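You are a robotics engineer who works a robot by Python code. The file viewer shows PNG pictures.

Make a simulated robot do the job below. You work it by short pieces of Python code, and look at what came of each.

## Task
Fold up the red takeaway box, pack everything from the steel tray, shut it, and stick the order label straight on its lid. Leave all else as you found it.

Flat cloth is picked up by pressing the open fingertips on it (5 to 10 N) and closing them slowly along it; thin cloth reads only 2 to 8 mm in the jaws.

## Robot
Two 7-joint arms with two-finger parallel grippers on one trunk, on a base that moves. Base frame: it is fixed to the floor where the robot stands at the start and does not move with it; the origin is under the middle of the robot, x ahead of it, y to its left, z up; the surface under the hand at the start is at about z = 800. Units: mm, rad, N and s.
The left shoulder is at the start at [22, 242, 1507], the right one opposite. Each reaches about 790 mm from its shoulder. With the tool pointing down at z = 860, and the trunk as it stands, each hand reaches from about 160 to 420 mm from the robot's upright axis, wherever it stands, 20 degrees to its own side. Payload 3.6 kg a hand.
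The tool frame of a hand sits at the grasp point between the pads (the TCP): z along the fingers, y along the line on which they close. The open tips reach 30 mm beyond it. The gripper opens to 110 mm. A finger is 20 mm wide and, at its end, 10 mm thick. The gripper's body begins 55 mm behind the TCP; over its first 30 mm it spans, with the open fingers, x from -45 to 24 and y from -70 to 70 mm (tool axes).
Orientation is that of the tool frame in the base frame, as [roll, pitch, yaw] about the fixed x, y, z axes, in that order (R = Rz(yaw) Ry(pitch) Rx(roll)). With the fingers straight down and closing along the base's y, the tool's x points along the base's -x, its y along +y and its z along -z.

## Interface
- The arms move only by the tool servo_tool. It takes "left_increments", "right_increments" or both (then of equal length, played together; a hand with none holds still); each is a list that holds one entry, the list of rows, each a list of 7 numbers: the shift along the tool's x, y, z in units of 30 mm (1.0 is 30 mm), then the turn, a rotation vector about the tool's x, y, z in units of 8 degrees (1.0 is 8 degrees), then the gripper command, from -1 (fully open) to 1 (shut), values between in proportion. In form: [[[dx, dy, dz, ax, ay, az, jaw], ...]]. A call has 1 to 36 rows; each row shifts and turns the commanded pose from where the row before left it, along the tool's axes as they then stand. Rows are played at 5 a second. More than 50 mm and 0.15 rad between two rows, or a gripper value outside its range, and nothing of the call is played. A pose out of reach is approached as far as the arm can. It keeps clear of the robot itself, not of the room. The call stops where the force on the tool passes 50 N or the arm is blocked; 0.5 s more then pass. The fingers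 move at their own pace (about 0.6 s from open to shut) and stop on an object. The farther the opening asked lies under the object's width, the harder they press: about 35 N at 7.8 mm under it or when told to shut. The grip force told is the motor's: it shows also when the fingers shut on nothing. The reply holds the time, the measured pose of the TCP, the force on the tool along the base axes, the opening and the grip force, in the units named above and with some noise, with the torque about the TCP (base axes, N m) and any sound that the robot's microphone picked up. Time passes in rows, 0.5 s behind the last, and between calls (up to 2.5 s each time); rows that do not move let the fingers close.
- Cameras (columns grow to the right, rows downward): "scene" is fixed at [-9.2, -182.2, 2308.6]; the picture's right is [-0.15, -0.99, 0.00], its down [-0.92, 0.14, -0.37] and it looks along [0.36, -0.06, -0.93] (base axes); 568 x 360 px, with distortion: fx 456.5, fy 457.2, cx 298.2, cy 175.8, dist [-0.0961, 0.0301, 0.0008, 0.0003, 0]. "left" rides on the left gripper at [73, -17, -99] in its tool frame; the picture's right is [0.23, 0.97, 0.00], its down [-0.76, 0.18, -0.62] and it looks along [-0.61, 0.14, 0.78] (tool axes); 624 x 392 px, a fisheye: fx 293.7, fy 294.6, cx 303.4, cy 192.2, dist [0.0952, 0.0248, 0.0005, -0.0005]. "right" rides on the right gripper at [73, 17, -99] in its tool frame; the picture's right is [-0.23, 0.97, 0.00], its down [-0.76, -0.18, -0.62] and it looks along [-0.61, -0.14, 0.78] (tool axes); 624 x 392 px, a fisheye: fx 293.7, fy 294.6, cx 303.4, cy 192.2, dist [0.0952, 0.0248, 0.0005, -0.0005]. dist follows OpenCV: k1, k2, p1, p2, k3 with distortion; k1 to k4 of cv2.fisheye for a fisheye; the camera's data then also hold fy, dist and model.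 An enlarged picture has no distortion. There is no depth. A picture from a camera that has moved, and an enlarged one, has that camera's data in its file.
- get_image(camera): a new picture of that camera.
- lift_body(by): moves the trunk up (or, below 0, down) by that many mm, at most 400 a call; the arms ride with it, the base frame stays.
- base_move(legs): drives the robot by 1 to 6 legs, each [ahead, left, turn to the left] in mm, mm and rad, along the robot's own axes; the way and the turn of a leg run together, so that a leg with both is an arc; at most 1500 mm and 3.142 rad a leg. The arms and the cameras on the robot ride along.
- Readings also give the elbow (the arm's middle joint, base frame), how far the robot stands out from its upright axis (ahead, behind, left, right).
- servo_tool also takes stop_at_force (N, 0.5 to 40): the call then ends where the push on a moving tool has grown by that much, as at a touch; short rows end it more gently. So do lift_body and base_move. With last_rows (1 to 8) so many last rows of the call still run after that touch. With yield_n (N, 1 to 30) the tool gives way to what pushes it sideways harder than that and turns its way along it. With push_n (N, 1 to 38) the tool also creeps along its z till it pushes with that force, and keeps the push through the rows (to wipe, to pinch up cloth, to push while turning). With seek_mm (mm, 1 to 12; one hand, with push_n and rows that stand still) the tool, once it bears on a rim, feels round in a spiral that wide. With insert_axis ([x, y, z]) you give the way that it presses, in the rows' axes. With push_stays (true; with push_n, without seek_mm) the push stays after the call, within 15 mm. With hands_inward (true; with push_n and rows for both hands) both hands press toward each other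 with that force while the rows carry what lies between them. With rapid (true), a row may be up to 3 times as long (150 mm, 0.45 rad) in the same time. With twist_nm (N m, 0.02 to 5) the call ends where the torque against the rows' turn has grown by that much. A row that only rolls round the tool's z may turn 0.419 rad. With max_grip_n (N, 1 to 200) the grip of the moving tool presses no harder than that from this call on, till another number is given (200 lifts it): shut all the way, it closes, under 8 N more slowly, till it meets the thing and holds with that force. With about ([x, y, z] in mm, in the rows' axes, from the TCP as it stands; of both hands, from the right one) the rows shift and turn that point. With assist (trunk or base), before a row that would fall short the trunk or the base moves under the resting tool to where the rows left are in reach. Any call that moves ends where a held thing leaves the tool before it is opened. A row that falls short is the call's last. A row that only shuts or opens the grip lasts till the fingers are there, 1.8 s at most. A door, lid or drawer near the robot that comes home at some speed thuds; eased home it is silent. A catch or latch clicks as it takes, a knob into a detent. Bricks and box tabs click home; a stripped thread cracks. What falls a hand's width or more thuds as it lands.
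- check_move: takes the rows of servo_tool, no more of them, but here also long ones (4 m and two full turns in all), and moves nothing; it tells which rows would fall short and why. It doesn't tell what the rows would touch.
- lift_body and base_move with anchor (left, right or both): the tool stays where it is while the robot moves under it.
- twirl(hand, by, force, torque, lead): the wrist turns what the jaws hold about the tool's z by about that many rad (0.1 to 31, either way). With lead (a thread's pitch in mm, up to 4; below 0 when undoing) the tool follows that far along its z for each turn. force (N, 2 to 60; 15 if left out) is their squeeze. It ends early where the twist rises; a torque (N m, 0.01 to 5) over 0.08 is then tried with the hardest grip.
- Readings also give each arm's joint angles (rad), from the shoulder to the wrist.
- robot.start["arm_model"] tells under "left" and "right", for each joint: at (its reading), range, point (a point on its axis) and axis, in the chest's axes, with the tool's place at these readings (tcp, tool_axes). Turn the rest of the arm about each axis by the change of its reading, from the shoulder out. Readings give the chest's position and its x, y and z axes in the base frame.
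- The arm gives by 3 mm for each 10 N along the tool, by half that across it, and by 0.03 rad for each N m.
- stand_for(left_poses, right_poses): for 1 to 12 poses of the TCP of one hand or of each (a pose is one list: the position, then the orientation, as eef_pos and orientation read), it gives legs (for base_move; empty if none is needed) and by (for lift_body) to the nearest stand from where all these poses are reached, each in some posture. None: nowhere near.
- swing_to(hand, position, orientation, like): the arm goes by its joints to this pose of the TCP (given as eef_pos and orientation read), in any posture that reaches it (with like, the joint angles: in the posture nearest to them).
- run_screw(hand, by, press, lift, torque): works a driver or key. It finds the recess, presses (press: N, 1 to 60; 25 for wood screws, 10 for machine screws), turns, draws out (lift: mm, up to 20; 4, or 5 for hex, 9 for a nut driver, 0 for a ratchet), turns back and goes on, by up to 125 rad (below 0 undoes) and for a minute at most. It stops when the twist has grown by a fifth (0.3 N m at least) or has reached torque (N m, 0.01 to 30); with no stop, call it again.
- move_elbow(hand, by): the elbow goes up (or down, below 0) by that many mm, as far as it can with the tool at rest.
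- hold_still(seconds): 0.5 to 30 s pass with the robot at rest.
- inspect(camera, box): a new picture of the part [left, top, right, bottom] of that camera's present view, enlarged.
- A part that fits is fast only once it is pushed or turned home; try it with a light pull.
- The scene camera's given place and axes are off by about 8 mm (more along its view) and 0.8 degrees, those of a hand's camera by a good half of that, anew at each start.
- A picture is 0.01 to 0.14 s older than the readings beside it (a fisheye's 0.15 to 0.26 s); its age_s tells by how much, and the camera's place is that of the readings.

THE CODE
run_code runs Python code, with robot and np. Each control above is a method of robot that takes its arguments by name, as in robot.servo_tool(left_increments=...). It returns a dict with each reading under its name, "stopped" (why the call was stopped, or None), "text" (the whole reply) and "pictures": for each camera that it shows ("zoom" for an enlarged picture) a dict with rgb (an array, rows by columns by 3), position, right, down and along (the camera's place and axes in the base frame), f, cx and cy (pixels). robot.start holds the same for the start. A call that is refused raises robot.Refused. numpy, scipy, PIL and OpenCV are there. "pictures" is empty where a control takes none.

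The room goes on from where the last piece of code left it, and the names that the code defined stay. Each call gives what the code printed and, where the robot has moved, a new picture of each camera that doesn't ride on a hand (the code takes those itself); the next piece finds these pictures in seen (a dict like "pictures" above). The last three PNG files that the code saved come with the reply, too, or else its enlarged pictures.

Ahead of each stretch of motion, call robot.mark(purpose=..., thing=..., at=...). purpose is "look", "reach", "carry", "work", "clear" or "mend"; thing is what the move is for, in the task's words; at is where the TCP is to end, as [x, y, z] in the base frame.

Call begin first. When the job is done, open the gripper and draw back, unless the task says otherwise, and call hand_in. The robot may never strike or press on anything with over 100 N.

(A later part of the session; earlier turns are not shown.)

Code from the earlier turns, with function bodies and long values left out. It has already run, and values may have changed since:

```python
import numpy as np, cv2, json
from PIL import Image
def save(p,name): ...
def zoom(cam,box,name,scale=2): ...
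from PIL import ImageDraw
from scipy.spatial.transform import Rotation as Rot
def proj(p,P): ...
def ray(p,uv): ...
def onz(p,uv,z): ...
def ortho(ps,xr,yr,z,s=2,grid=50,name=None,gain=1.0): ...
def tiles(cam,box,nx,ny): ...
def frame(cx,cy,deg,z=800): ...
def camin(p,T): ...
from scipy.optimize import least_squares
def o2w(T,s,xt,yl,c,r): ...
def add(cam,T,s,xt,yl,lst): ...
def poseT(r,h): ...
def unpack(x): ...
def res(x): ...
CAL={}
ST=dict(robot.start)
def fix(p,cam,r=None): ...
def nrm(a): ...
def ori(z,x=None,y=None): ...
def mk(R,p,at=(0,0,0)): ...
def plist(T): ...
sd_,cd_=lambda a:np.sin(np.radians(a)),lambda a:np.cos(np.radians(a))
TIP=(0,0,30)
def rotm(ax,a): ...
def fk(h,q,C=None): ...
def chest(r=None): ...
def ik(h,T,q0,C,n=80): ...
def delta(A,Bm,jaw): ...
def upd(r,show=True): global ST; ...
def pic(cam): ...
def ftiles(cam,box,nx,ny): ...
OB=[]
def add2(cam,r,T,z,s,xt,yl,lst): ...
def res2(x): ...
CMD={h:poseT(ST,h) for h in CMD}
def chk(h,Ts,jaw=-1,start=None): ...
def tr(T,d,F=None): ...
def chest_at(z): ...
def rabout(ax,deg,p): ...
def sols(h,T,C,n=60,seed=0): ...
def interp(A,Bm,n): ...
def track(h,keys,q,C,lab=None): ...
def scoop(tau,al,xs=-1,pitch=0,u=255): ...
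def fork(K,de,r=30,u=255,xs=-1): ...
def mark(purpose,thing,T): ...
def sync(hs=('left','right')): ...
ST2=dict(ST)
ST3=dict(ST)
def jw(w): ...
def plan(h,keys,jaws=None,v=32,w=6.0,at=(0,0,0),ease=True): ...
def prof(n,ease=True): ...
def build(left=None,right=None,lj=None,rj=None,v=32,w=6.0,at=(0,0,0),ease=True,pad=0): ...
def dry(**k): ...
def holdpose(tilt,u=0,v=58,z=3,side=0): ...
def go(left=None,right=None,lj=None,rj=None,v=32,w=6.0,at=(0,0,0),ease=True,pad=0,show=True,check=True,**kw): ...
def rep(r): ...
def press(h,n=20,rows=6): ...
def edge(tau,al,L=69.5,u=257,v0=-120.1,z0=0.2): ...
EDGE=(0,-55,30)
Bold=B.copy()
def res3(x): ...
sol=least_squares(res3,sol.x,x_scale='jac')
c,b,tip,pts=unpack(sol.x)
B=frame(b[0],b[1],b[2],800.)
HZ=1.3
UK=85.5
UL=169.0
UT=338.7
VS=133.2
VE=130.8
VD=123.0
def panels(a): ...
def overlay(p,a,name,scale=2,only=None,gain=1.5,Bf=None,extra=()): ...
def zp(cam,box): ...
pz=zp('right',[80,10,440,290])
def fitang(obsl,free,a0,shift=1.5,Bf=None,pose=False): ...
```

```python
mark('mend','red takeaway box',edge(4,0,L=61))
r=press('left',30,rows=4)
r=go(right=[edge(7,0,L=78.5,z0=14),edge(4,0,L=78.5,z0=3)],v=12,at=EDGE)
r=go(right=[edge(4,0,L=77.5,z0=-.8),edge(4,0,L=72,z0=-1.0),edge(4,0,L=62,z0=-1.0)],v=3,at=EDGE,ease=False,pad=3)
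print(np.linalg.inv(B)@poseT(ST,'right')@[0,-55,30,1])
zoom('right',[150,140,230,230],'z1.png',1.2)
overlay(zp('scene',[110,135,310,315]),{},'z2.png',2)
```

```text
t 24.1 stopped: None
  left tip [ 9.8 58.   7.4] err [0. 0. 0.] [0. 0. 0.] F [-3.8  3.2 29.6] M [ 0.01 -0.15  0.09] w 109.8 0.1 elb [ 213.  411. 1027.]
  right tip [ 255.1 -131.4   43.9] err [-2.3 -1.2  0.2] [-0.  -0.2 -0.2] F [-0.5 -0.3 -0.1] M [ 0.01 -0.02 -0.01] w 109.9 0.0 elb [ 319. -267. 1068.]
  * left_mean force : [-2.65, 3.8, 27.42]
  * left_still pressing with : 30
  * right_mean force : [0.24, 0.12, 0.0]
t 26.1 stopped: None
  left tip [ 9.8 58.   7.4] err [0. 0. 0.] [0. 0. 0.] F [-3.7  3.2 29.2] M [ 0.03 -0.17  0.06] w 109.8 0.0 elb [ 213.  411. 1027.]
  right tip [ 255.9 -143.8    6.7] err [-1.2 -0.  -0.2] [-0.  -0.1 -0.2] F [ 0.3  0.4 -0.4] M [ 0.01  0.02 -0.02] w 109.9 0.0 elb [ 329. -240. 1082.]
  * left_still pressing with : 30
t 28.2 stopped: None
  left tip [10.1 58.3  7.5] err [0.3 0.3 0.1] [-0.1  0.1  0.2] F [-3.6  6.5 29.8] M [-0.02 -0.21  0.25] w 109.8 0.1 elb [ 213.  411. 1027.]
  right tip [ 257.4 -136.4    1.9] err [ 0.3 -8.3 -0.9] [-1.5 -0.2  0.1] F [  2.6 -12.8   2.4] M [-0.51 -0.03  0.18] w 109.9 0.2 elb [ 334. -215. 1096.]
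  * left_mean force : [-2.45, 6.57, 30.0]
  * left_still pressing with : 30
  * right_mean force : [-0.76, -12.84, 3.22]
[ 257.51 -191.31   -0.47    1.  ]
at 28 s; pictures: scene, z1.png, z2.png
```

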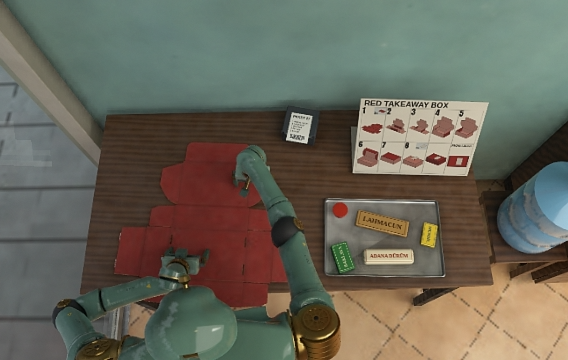

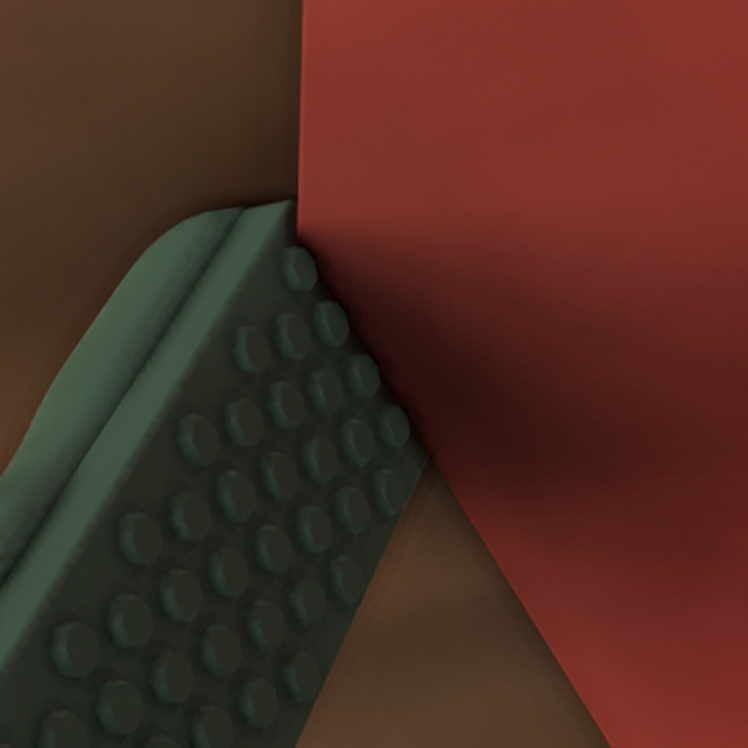

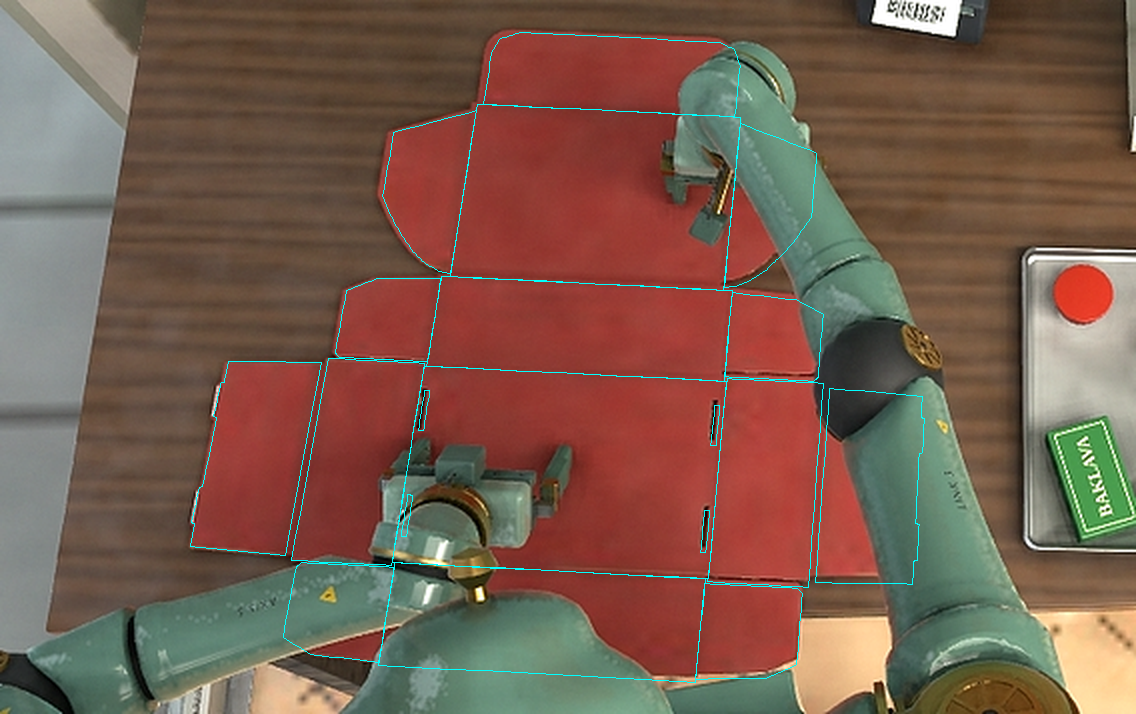

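```python
mark('mend','red takeaway box',edge(28,52,L=63))
r=go(right=[edge(4+a*.45,a,L=62+a*.03,z0=0) for a in (8,16,25,34,43,52)],v=10,at=EDGE,ease=False,pad=2)
print(np.linalg.inv(B)@poseT(ST,'right')@[0,-55,30,1])
pz=zp('right',[80,10,440,290])
overlay(pz,{'Dr':52},'z1.png',2,extra=[{'Dr':0}],only=['dust','lid','tuck','earb'])
```

```text
t 30.5 stopped: None
  left tip [11.1 58.1  8.2] err [ 1.3 -0.   0.8] [ 0.  -0.1  0.3] F [-3.8  4.9 29.4] M [-0.04 -0.16  0.37] w 109.8 0.0 elb [ 215.  413. 1025.]
  right tip [ 256.6 -111.7   74. ] err [-0.5 -1.2 -1.3] [-0.2 -0.1 -0.1] F [-0.1 -1.8 -0.4] M [-0.1  -0.    0.04] w 109.9 0.0 elb [ 309. -280. 1056.]
  * left_mean force : [-2.64, 4.34, 29.75]
  * left_still pressing with : 30
  * right_mean force : [-0.55, -2.35, 0.07]
[ 256.59 -160.65   48.88    1.  ]
at 31 s; pictures: scene, z1.png
```

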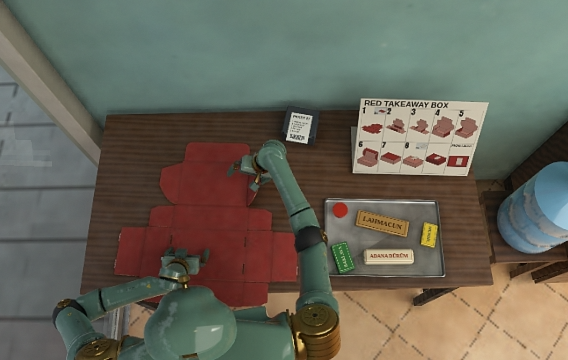

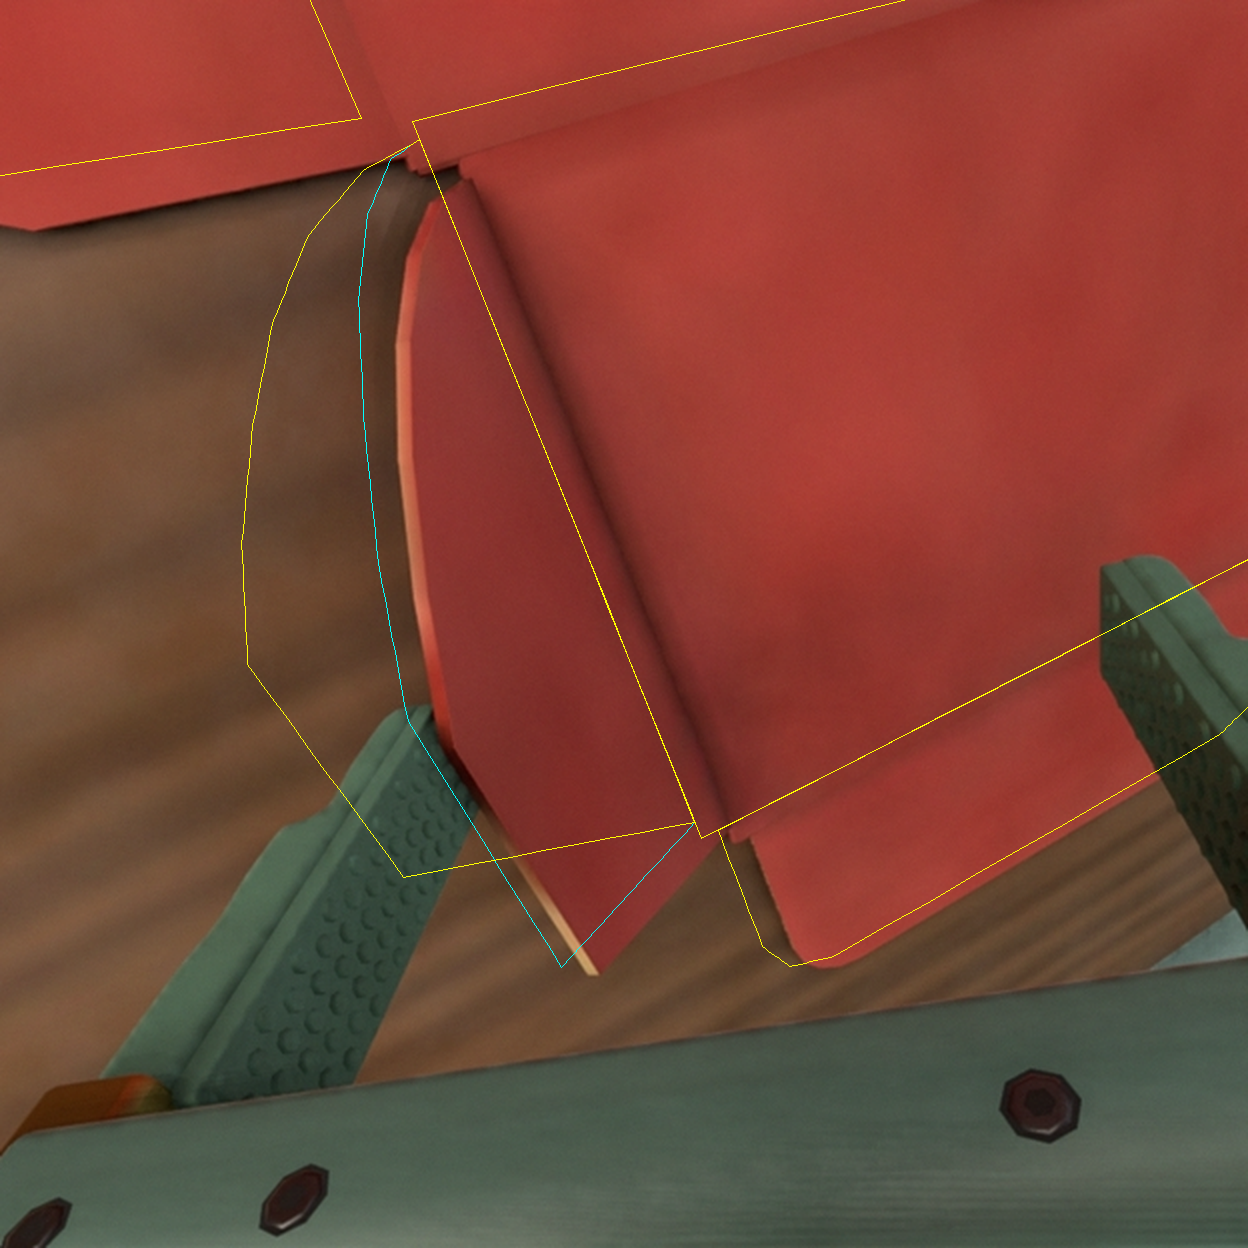

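```python
ps=zp('scene',[110,135,310,315]); overlay(ps,{'Dr':52},'z2.png',2.6)
zoom('right',[150,140,230,230],'z1.png',1.2)
a,Bn=fitang([(pz,2,[('dustr',6,445,745),('dustr',7,592,974),('lid',1,733,843),('earbr',4,35,231),('dustr',0,469,181),('earbr',5,407,162)])],['Dr','K'],{'Dr':52},pose=True)
```

```text
{'Dr': (np.float64(48.8), np.float64(0.4)), 'K': (np.float64(-0.0), np.float64(0.3))} rest [-0.  -0.  -0.9  4.3  1.6  1. ] rms 0.92
at 31 s; pictures: z2.png, z1.png
```

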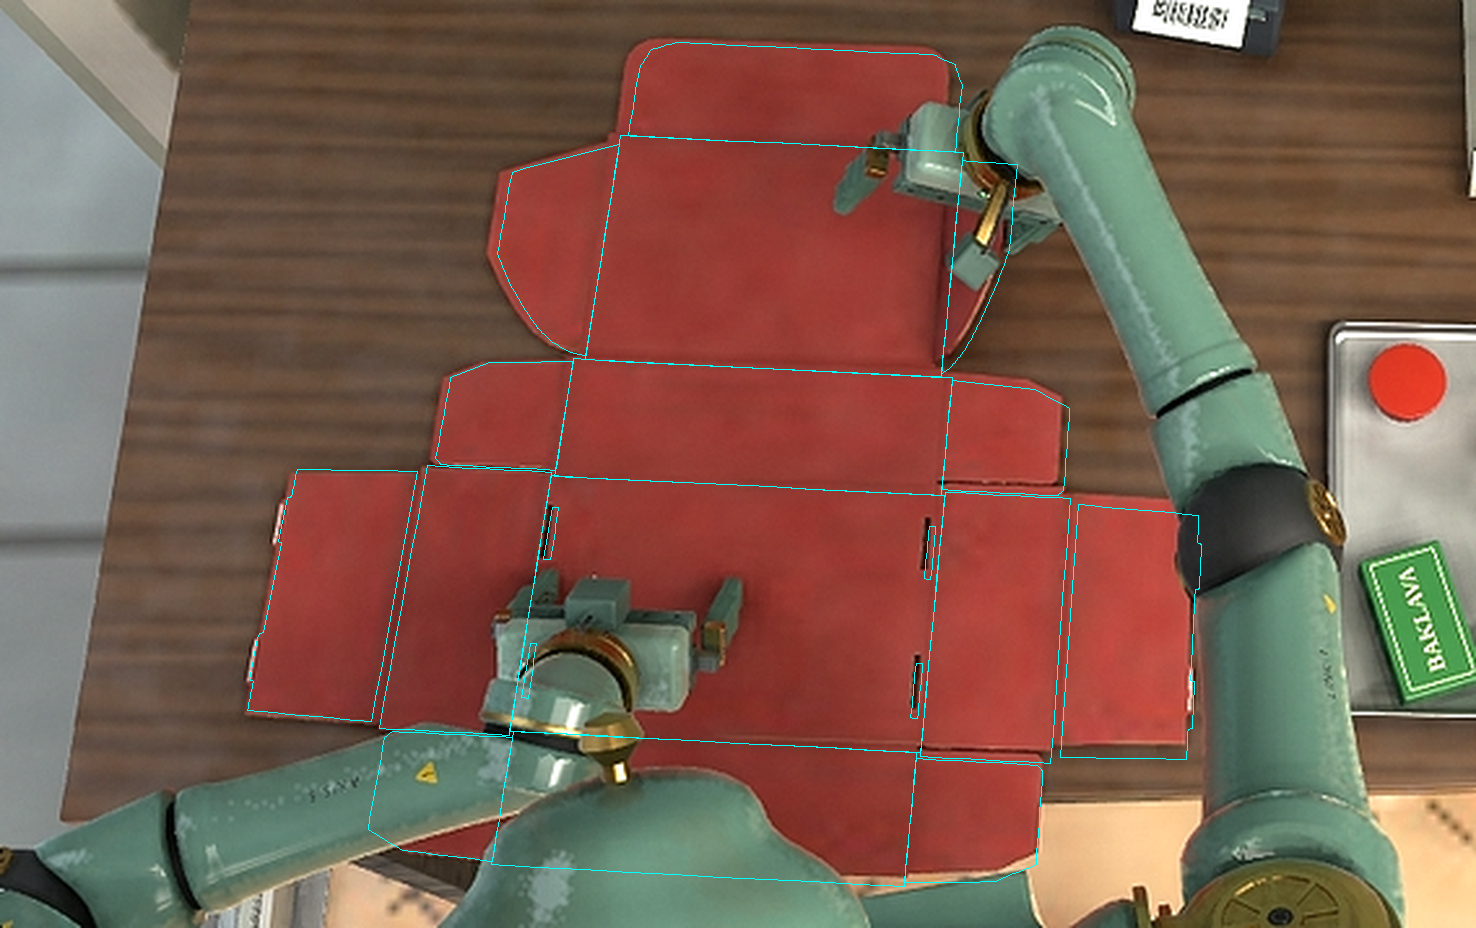

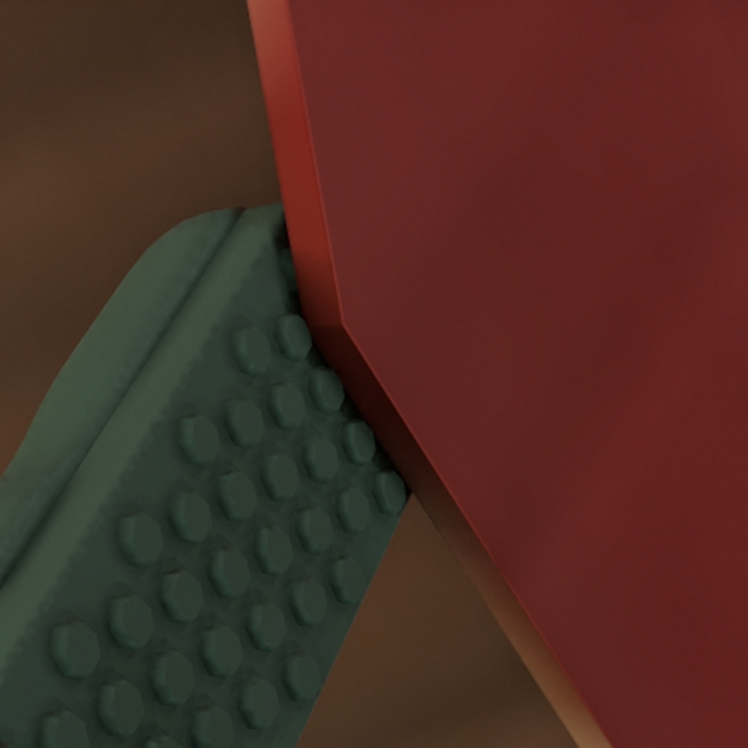

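```python
_panels=panels
def panels(a):
    P=_panels(a)
    for s,n in((1,'l'),(-1,'r')):
        P['sc'+n]=np.array([[u,s*127.0,2.5] for u in(63.7,28.1,-28.1,-63.7)])
    return P
a,Bn=fitang([(pz,2,[('dustr',6,445,745),('dustr',7,592,974),('lid',1,733,843),('earbr',4,35,231),('dustr',0,469,181),('earbr',5,407,162)]),
 (ps,2.6,[('scr',0,928,518),('scr',1,923,570),('scr',2,918,656),('scr',3,913,709),('innerl',11,247,714),('innerl',2,292,472),('dustl',7,499,174)])],['Dr'],{'Dr':52},pose=True)
B=Bn
def forkD(K,de,r=30,u=262,roll=0):
    T=mk(ori([0,cd_(de),-sd_(de)],x=[-1,0,0]),[u,-VD-r*cd_(de),HZ+r*sd_(de)],TIP)
    T=rabout([0,-1,0],roll,[u,0,HZ])@T
    return B@rabout([0,-1,0],K,[UK,0,HZ])@T
def padpose(tau,al,r,w,u=255):
    return B@mk(ori([0,sd_(tau),-cd_(tau)],x=[-1,0,0]),[u,-VD-r*cd_(al),HZ+r*sd_(al)],(0,-w/2,30))
print(np.linalg.inv(B)@CMD['right']@[0,-55,30,1])
ks=[padpose(38,39,64,88),padpose(46,30,61,64,258),forkD(0,40,52)]
mark('reach','red takeaway box',ks[-1])
r=go(right=ks,rj=[jw(88),jw(64),jw(44)],v=7,w=4,at=TIP,pad=2)
pz=zp('right',[100,10,460,290])
overlay(pz,{'Dr':40},'z1.png',2,extra=[{'Dr':30},{'Dr':20}],only=['dust','lid','tuck','earb'])
```

```text
{'Dr': (np.float64(48.7), np.float64(0.4))} rest [-0.4  0.6 -0.9  0.3 -0.6  1.7  3.8  2.   1.1] rms 1.09
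[ 250.04 -166.06   50.09    1.  ]
t 34.0 stopped: None
  left tip [ 8.4 55.8  8.2] err [ 1.4 -0.1  0.8] [-0.  -0.1  0.3] F [-3.1  4.7 29.8] M [-0.02 -0.15  0.35] w 109.8 0.2 elb [ 215.  413. 1025.]
  right tip [ 259.3 -164.5   34.5] err [-2.7 -1.8 -0.3] [ 0.1 -0.2  0. ] F [-0.3 -0.2 -0.3] M [ 0.01 -0.01  0.01] w 44.3 0.2 elb [ 300. -302. 1053.]
  * left_mean force : [-2.28, 4.4, 29.81]
  * left_still pressing with : 30
  * right_mean force : [-0.14, 0.01, -0.53]
at 34 s; pictures: scene, z1.png
```

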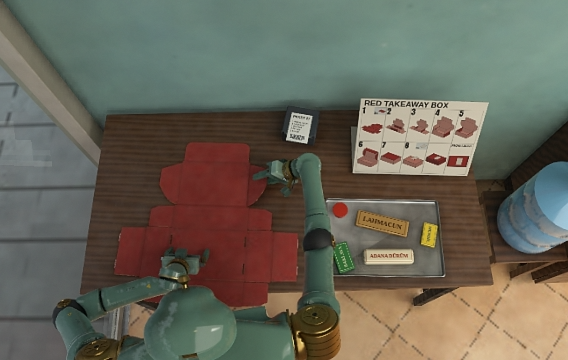

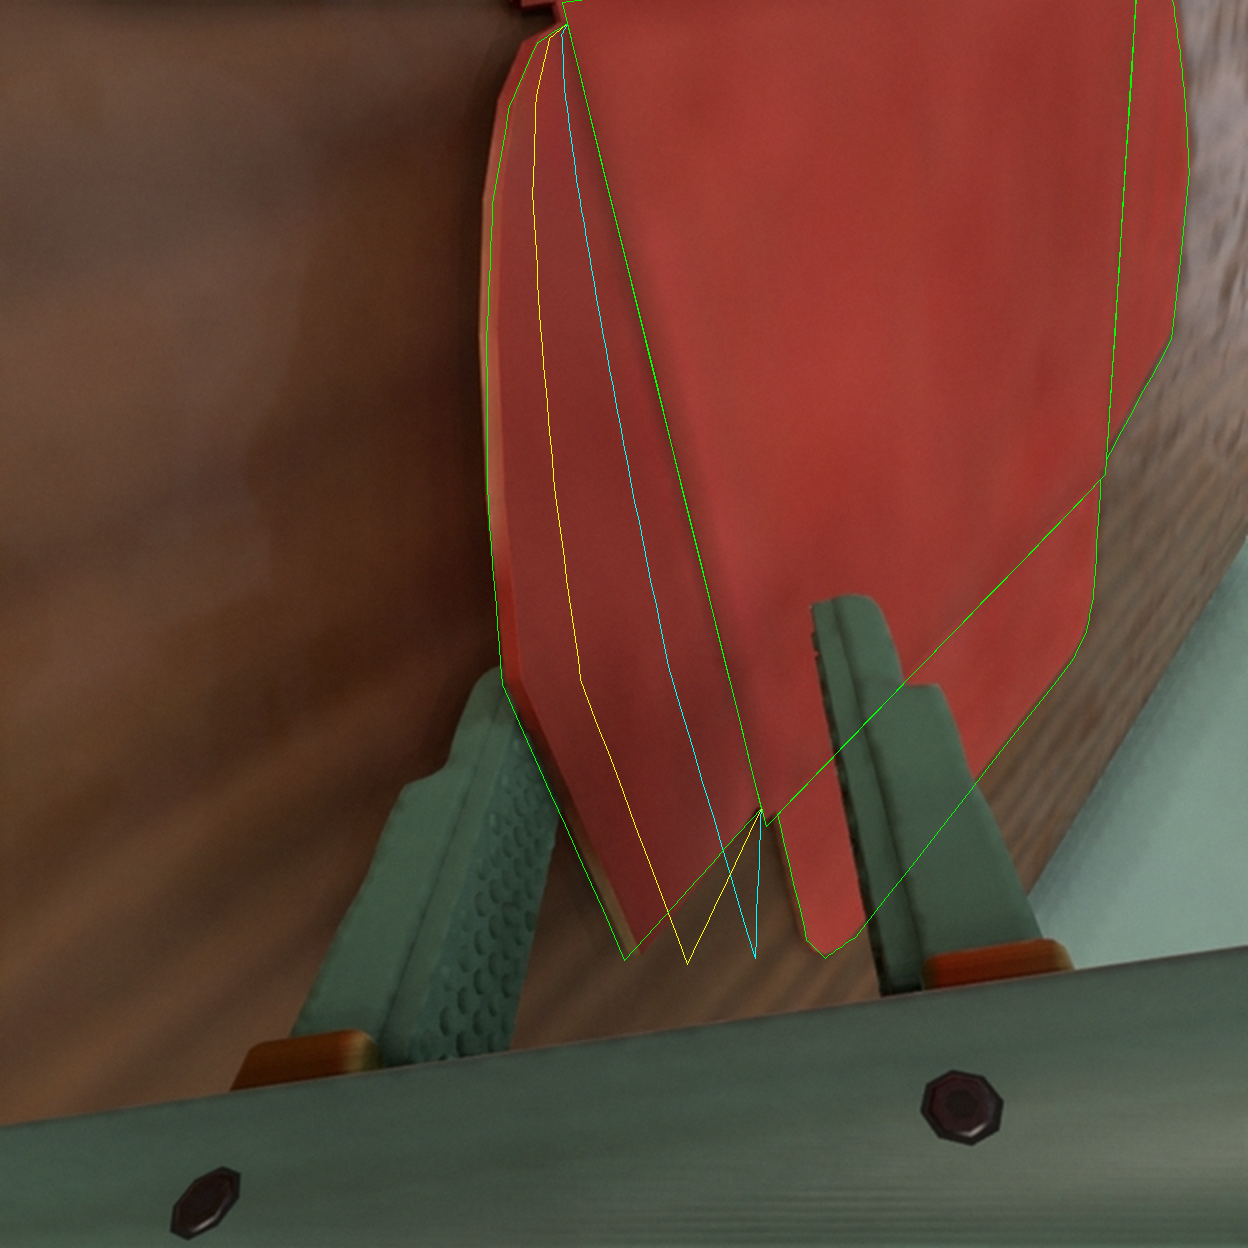

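```python
r=robot.hold_still(seconds=2); upd(r)
Lnow=np.linalg.inv(B)@poseT(ST,'left'); cp=(Lnow@[10,0,30,1])[:3]; print(cp)
sync(['left'])
for dt in(10,13,18):
    print(dt,chk('left',[B@rabout([0,-1,0],dt,cp)@Lnow]))
for Kmax in(120,130,138):
    ks=[forkD(0,40,35),forkD(12,33,30),forkD(30,22,25),forkD(50,8,22),forkD(70,-5,22),forkD(90,-16,22),forkD(110,-26,22),forkD(Kmax,-33,22),forkD(110,-16,22),forkD(90,0,22)]
    print(Kmax,chk('right',ks))
```

```text
t 36.0 stopped: None
  left tip [ 8.4 55.8  8.2] err [ 1.4 -0.1  0.8] [-0.  -0.1  0.3] F [-2.4  5.1 28.3] M [ 0.06 -0.17  0.33] w 109.8 0.1 elb [ 215.  413. 1025.]
  right tip [ 259.3 -164.5   34.6] err [-2.7 -1.8 -0.2] [ 0.1 -0.2  0. ] F [-0.6 -0.5  0.3] M [-0.    0.01 -0.01] w 44.3 0.8 elb [ 300. -302. 1053.]
  * left_mean force : [-2.74, 4.82, 29.75]
  * left_still pressing with : 30
  * right_mean force : [-0.32, -0.04, -0.4]
[ 0.4  55.95  2.26]
10 every row is in reach
13 every row is in reach
18 every row is in reach
120 every row is in reach
130 every row is in reach
138 every row is in reach
at 36 s; pictures: scene
```

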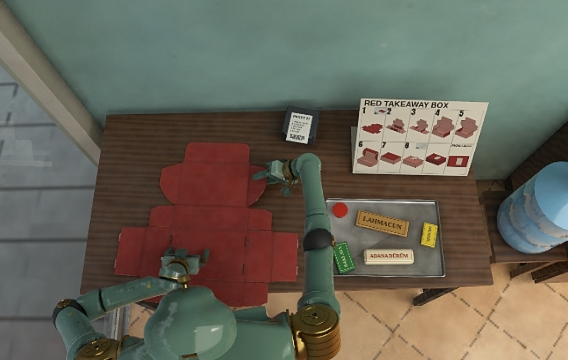

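```python
def pressmove(h,keys,n=20,v=15,w=4,at=TIP,pad=2):
    out=build(**{h:keys},v=v,w=w,at=at,pad=pad); rows,seq=out[h]
    ax=seq[len(seq)//2][0][:3,:3].T@[0,0,-1.]
    r=robot.servo_tool(**{h+'_increments':[rows]},push_n=n,push_stays=True,insert_axis=[float(a) for a in ax]); upd(r,False); CMD[h]=seq[-1][0]; rep(r); sync([h]); return r
T=B@rabout([0,-1,0],-13,cp)@Lnow
print(T[:3,2],(B@Lnow)[:3,2],(B@rabout([0,-1,0],13,cp)@Lnow)[:3,2])
```

```text
[ 0.39 -0.09 -0.92] [ 0.58 -0.13 -0.8 ] [ 0.75 -0.16 -0.65]
at 36 s; pictures: none, as the robot has not moved
```

```python
T=B@rabout([0,-1,0],13,cp)@Lnow
mark('work','red takeaway box',T)
pressmove('left',[T],n=22,at=(10,0,30))
mark('work','red takeaway box',forkD(90,-16,22))
r=go(right=[forkD(0,40,44),forkD(0,40,35),forkD(1,39,34)],rj=[jw(20),jw(5),jw(1)],v=6,at=TIP,ease=False,pad=2,max_grip_n=12)
r=go(right=[forkD(12,33,34),forkD(30,22,34),forkD(50,8,34),forkD(70,-5,34),forkD(90,-16,34)],v=20,w=6,at=TIP,pad=4)
pl=zp('left',[20,60,560,300])
overlay(pl,{'K':90,'Dr':-16},'z1.png',2)
overlay(zp('scene',[110,135,310,315]),{'K':90,'Dr':-16},'z2.png',2.4)
overlay(pic('right'),{'K':90,'Dr':-16},'z3.png',2)
```

```text
t 37.6 stopped: None
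  left tip [ 8.6 54.8  9.2] err [ 1.7 -0.7 -0.6] [-0.2  0.2 -0.8] F [-0.4  0.6 20.9] M [-0.08 -0.31 -0.01] w 109.9 0.0 elb [ 192.  418. 1014.]
  right tip [ 260.9 -162.8   33. ] err [-1.1 -0.  -1.8] [ 0.1 -0.2  0. ] F [-1.1  0.5 -0.3] M [ 0.   -0.01  0.02] w 44.3 0.1 elb [ 301. -302. 1048.]
  * left_mean force : [-0.22, -0.28, 17.94]
  * left_still pressing with : 22
  * right_mean force : [0.31, -0.65, 0.23]
t 39.3 stopped: None
  left tip [ 8.4 54.5  9.2] err [-0.3 -0.3 -0.1] [-0.  -0.2  0.1] F [-0.   0.5 23.7] M [-0.04 -0.41 -0.05] w 109.9 0.1 elb [ 192.  418. 1014.]
  right tip [ 260.4 -150.3   24.2] err [-1.2 -0.9 -1.6] [ 0.  -0.1  0. ] F [-0.9 -0.2 -1.1] M [-0.01  0.02  0.01] w 21.4 0.7 elb [ 305. -293. 1057.]
  * left_mean force : [0.2, -0.15, 23.36]
  * left_still pressing with : 22
  * right_mean force : [-0.57, -0.33, -0.19]
t 44.8 stopped: None
  left tip [ 8.7 54.9 11.1] err [0.2 0.  1.9] [0.  0.1 0.1] F [ 0.3  0.6 20.9] M [-0.07 -0.36  0.  ] w 109.9 0.0 elb [ 192.  418. 1014.]
  right tip [  96.2 -157.2  176.5] err [ 1.2 -1.5 -1.3] [ 0.1 -0.6 -0.3] F [ 2.7 -2.  -4.5] M [-0.11 -0.24 -0.23] w 2.8 12.6 elb [ 181. -316.  960.]
  * left_mean force : [-0.13, 0.17, 21.65]
  * left_still pressing with : 22
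  * right_mean force : [2.06, -2.4, -5.07]
at 45 s; pictures: scene, z1.png, z2.png, z3.png
```

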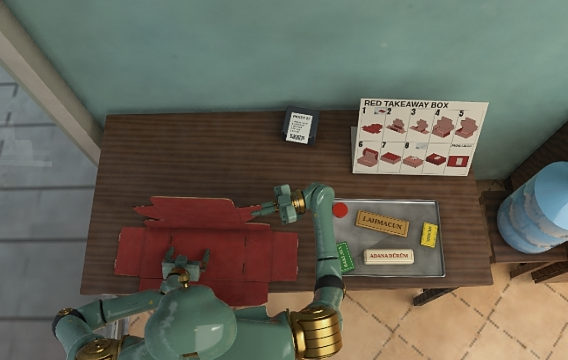

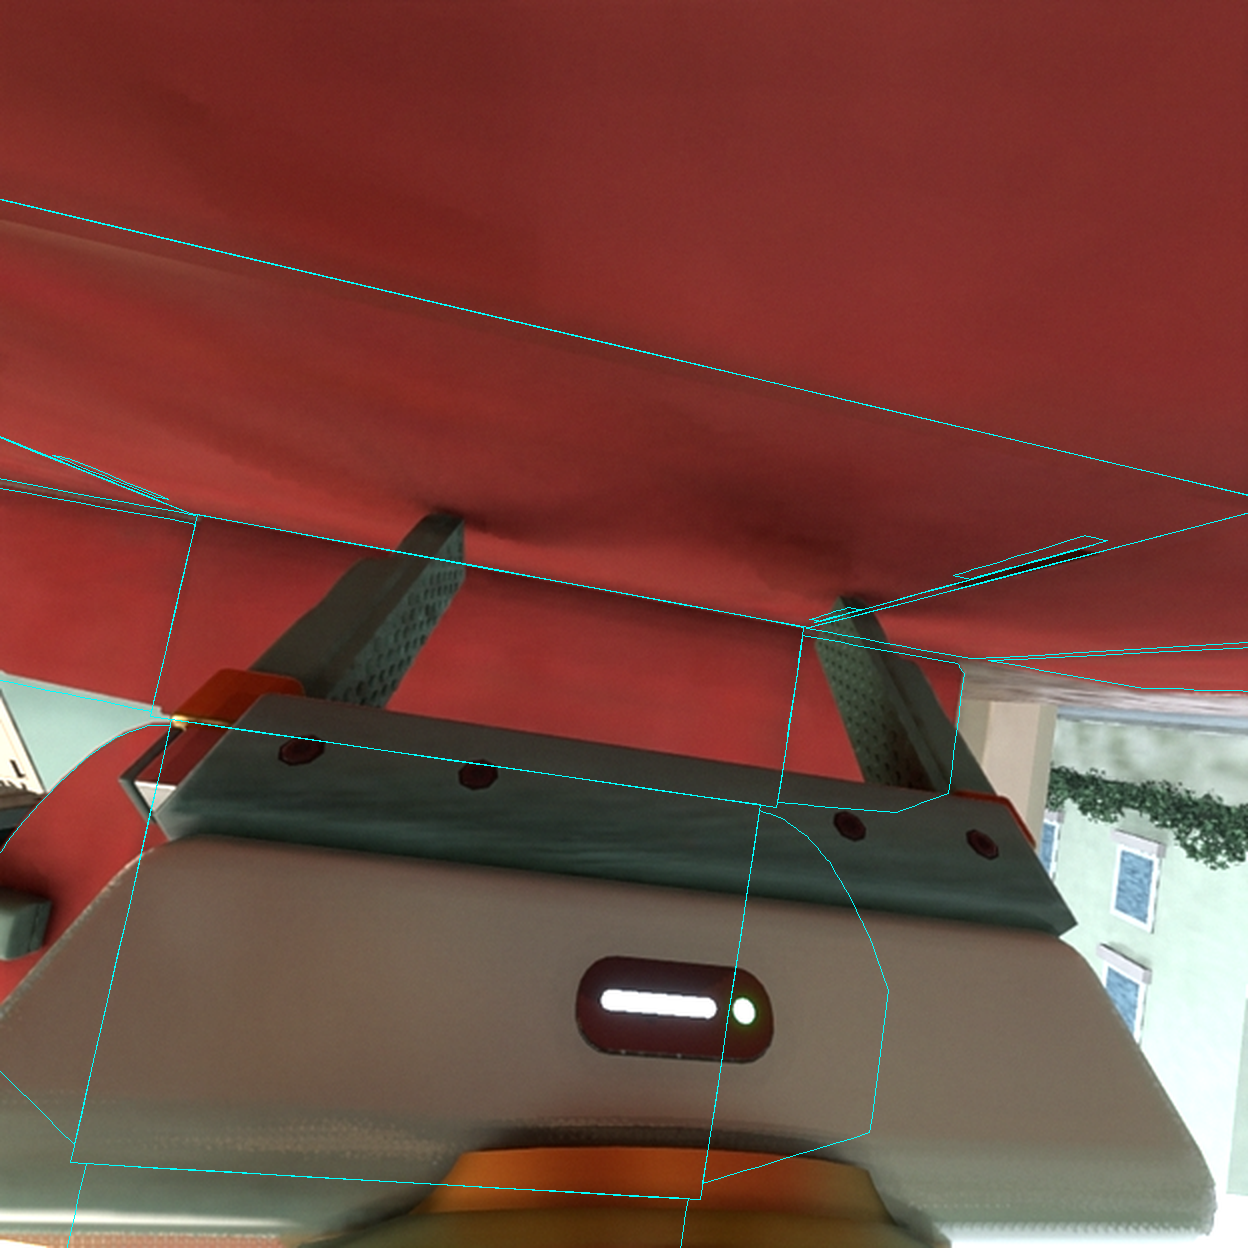

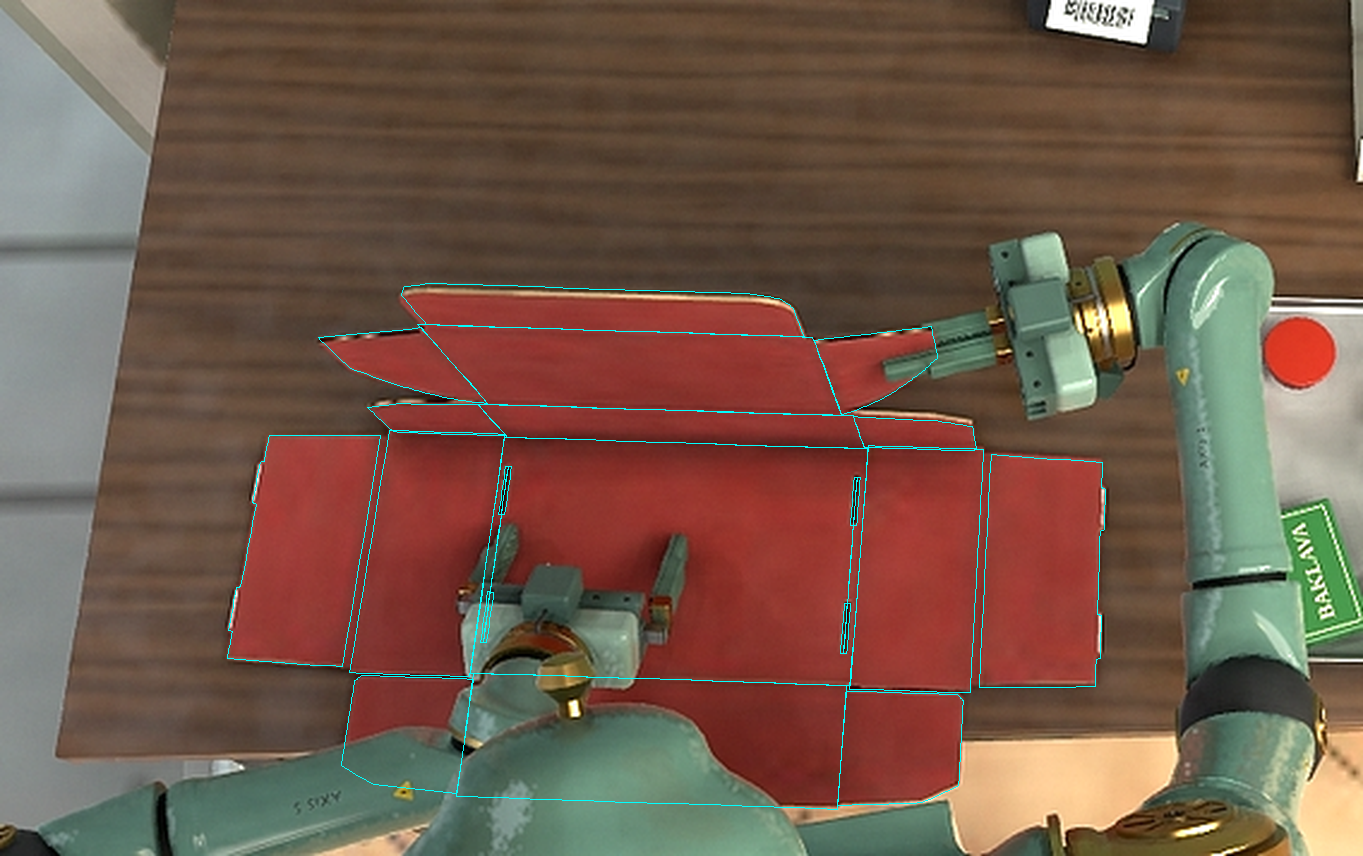

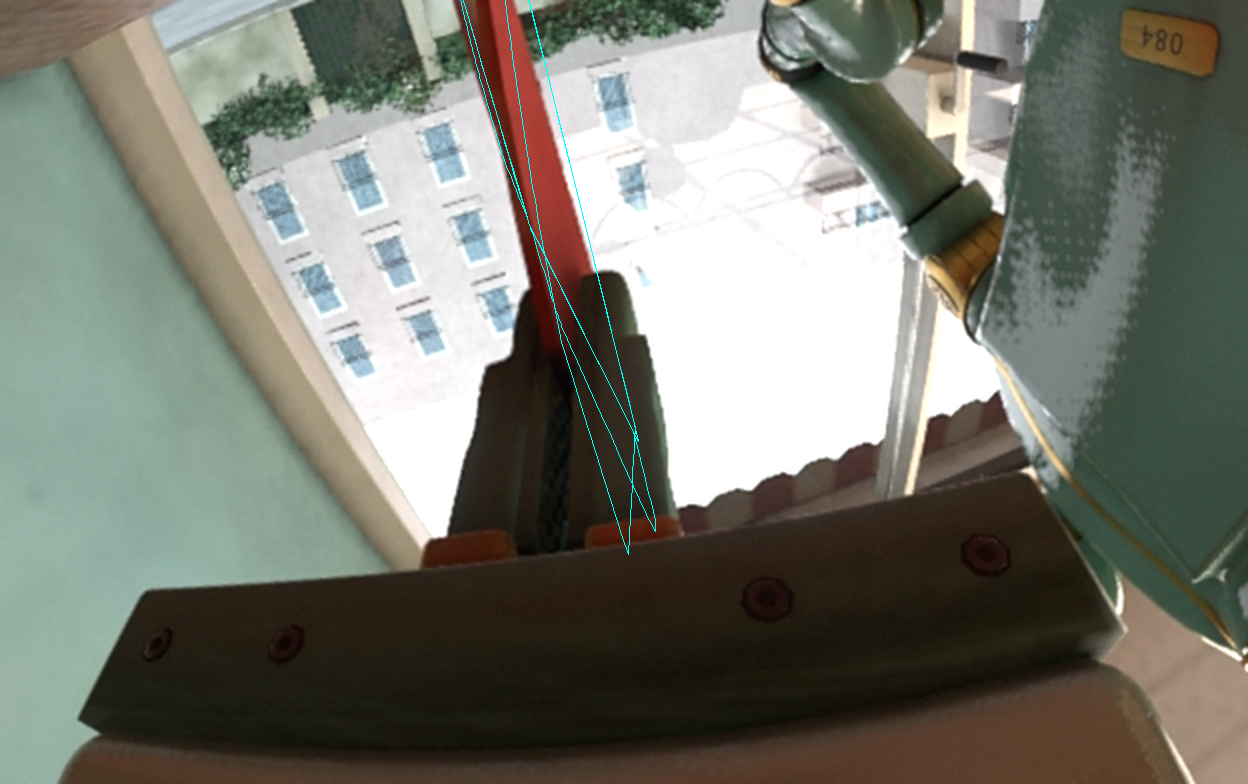

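```python
mark('work','red takeaway box',forkD(126,-34,34,260))
r=go(right=[forkD(108,-25,34,260.5),forkD(126,-34,34,260)],v=20,w=6,at=TIP,pad=5)
def momK(r):
    Bi=np.linalg.inv(B); F=Bi[:3,:3]@r['right_mean force']; M=Bi[:3,:3]@r['right_wrist_torque']; p=(Bi@poseT(r,'right'))[:3,3]
    return (M+np.cross((p-[UK,-VD,HZ])/1000,F)).round(3)
print(momK(r))
overlay(zp('scene',[110,135,310,315]),{'K':126,'Dr':-34},'z2.png',2.4)
overlay(pic('left'),{'K':126,'Dr':-34},'z1.png',2)
```

```text
t 47.6 stopped: None
  left tip [ 8.4 55.  11.1] err [-0.1  0.1  1.9] [ 0.1 -0.   0.3] F [ 0.1 -0.5 21.3] M [-0.06 -0.38  0.04] w 109.9 0.0 elb [ 192.  418. 1014.]
  right tip [  -2.6 -153.2  155.2] err [-1.2 -2.2  1.6] [ 0.3 -0.5 -0.5] F [ 2.6 -0.3  0.8] M [ 0.02 -0.15 -0.22] w 2.4 12.4 elb [ 142. -319.  943.]
  * left_mean force : [0.06, -0.09, 21.01]
  * left_still pressing with : 22
  * right_mean force : [1.13, -1.42, 1.37]
[ 0.14  0.18 -0.06]
at 48 s; pictures: scene, z2.png, z1.png
```

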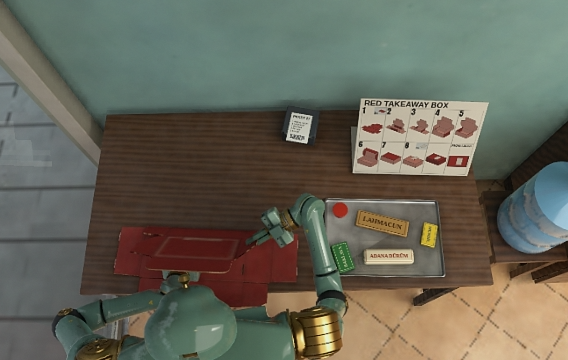

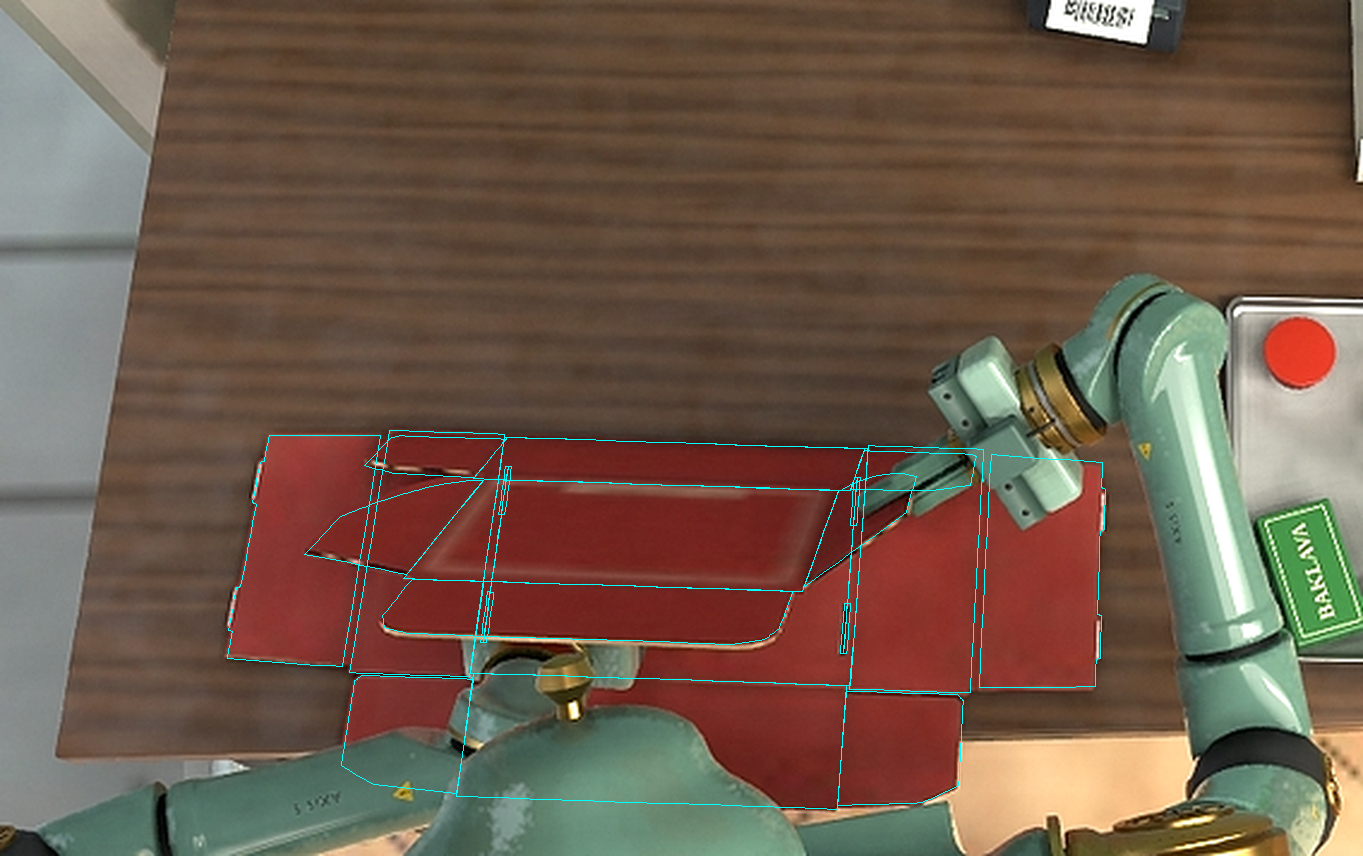

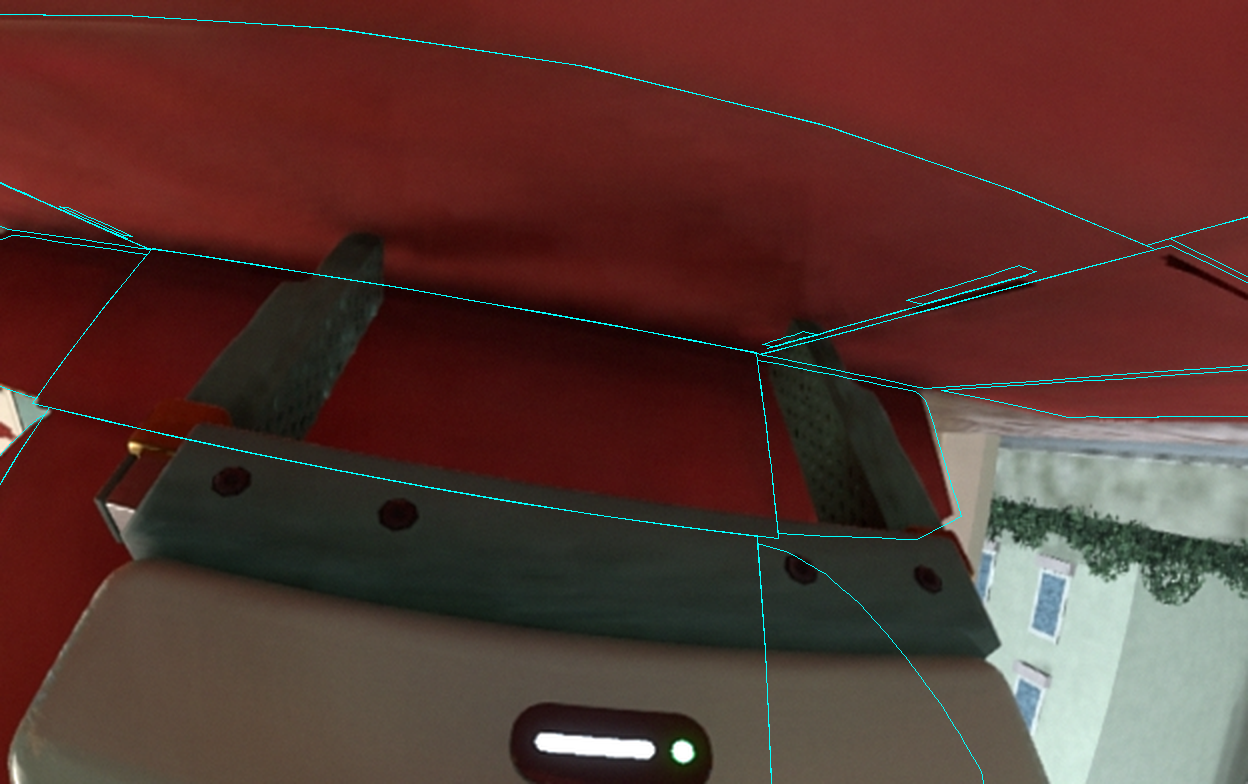

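```python
mark('work','red takeaway box',forkD(88,0,40,260))
r=go(right=[forkD(110,-20,34,260),forkD(96,-6,36,260),forkD(88,0,40,260)],rj=[jw(1),jw(14),jw(50)],v=20,w=6,at=TIP,pad=4)
print(momK(r))
overlay(zp('scene',[120,170,300,260]),{'K':90,'Dr':0},'z2.png',2.6)
pr=pic('right'); overlay(pr,{'K':90,'Dr':0},'z1.png',2)
```

```text
t 51.1 stopped: None
  left tip [ 8.3 55.1 11. ] err [-0.3  0.3  1.9] [0.  0.1 0.1] F [-0.6  0.3 20.3] M [-0.07 -0.32  0.01] w 109.9 0.2 elb [ 192.  418. 1014.]
  right tip [  91.3 -162.5  175.2] err [-0.4  0.5 -0.5] [ 0.  -0.1 -0.3] F [-0.7  0.5 -0.1] M [-0.02  0.01  0.  ] w 50.7 0.1 elb [ 123. -278.  933.]
  * left_mean force : [-0.18, 0.25, 20.98]
  * left_still pressing with : 22
  * right_mean force : [0.53, -0.07, -0.14]
[-0.02  0.1   0.04]
at 51 s; pictures: scene, z2.png, z1.png
```

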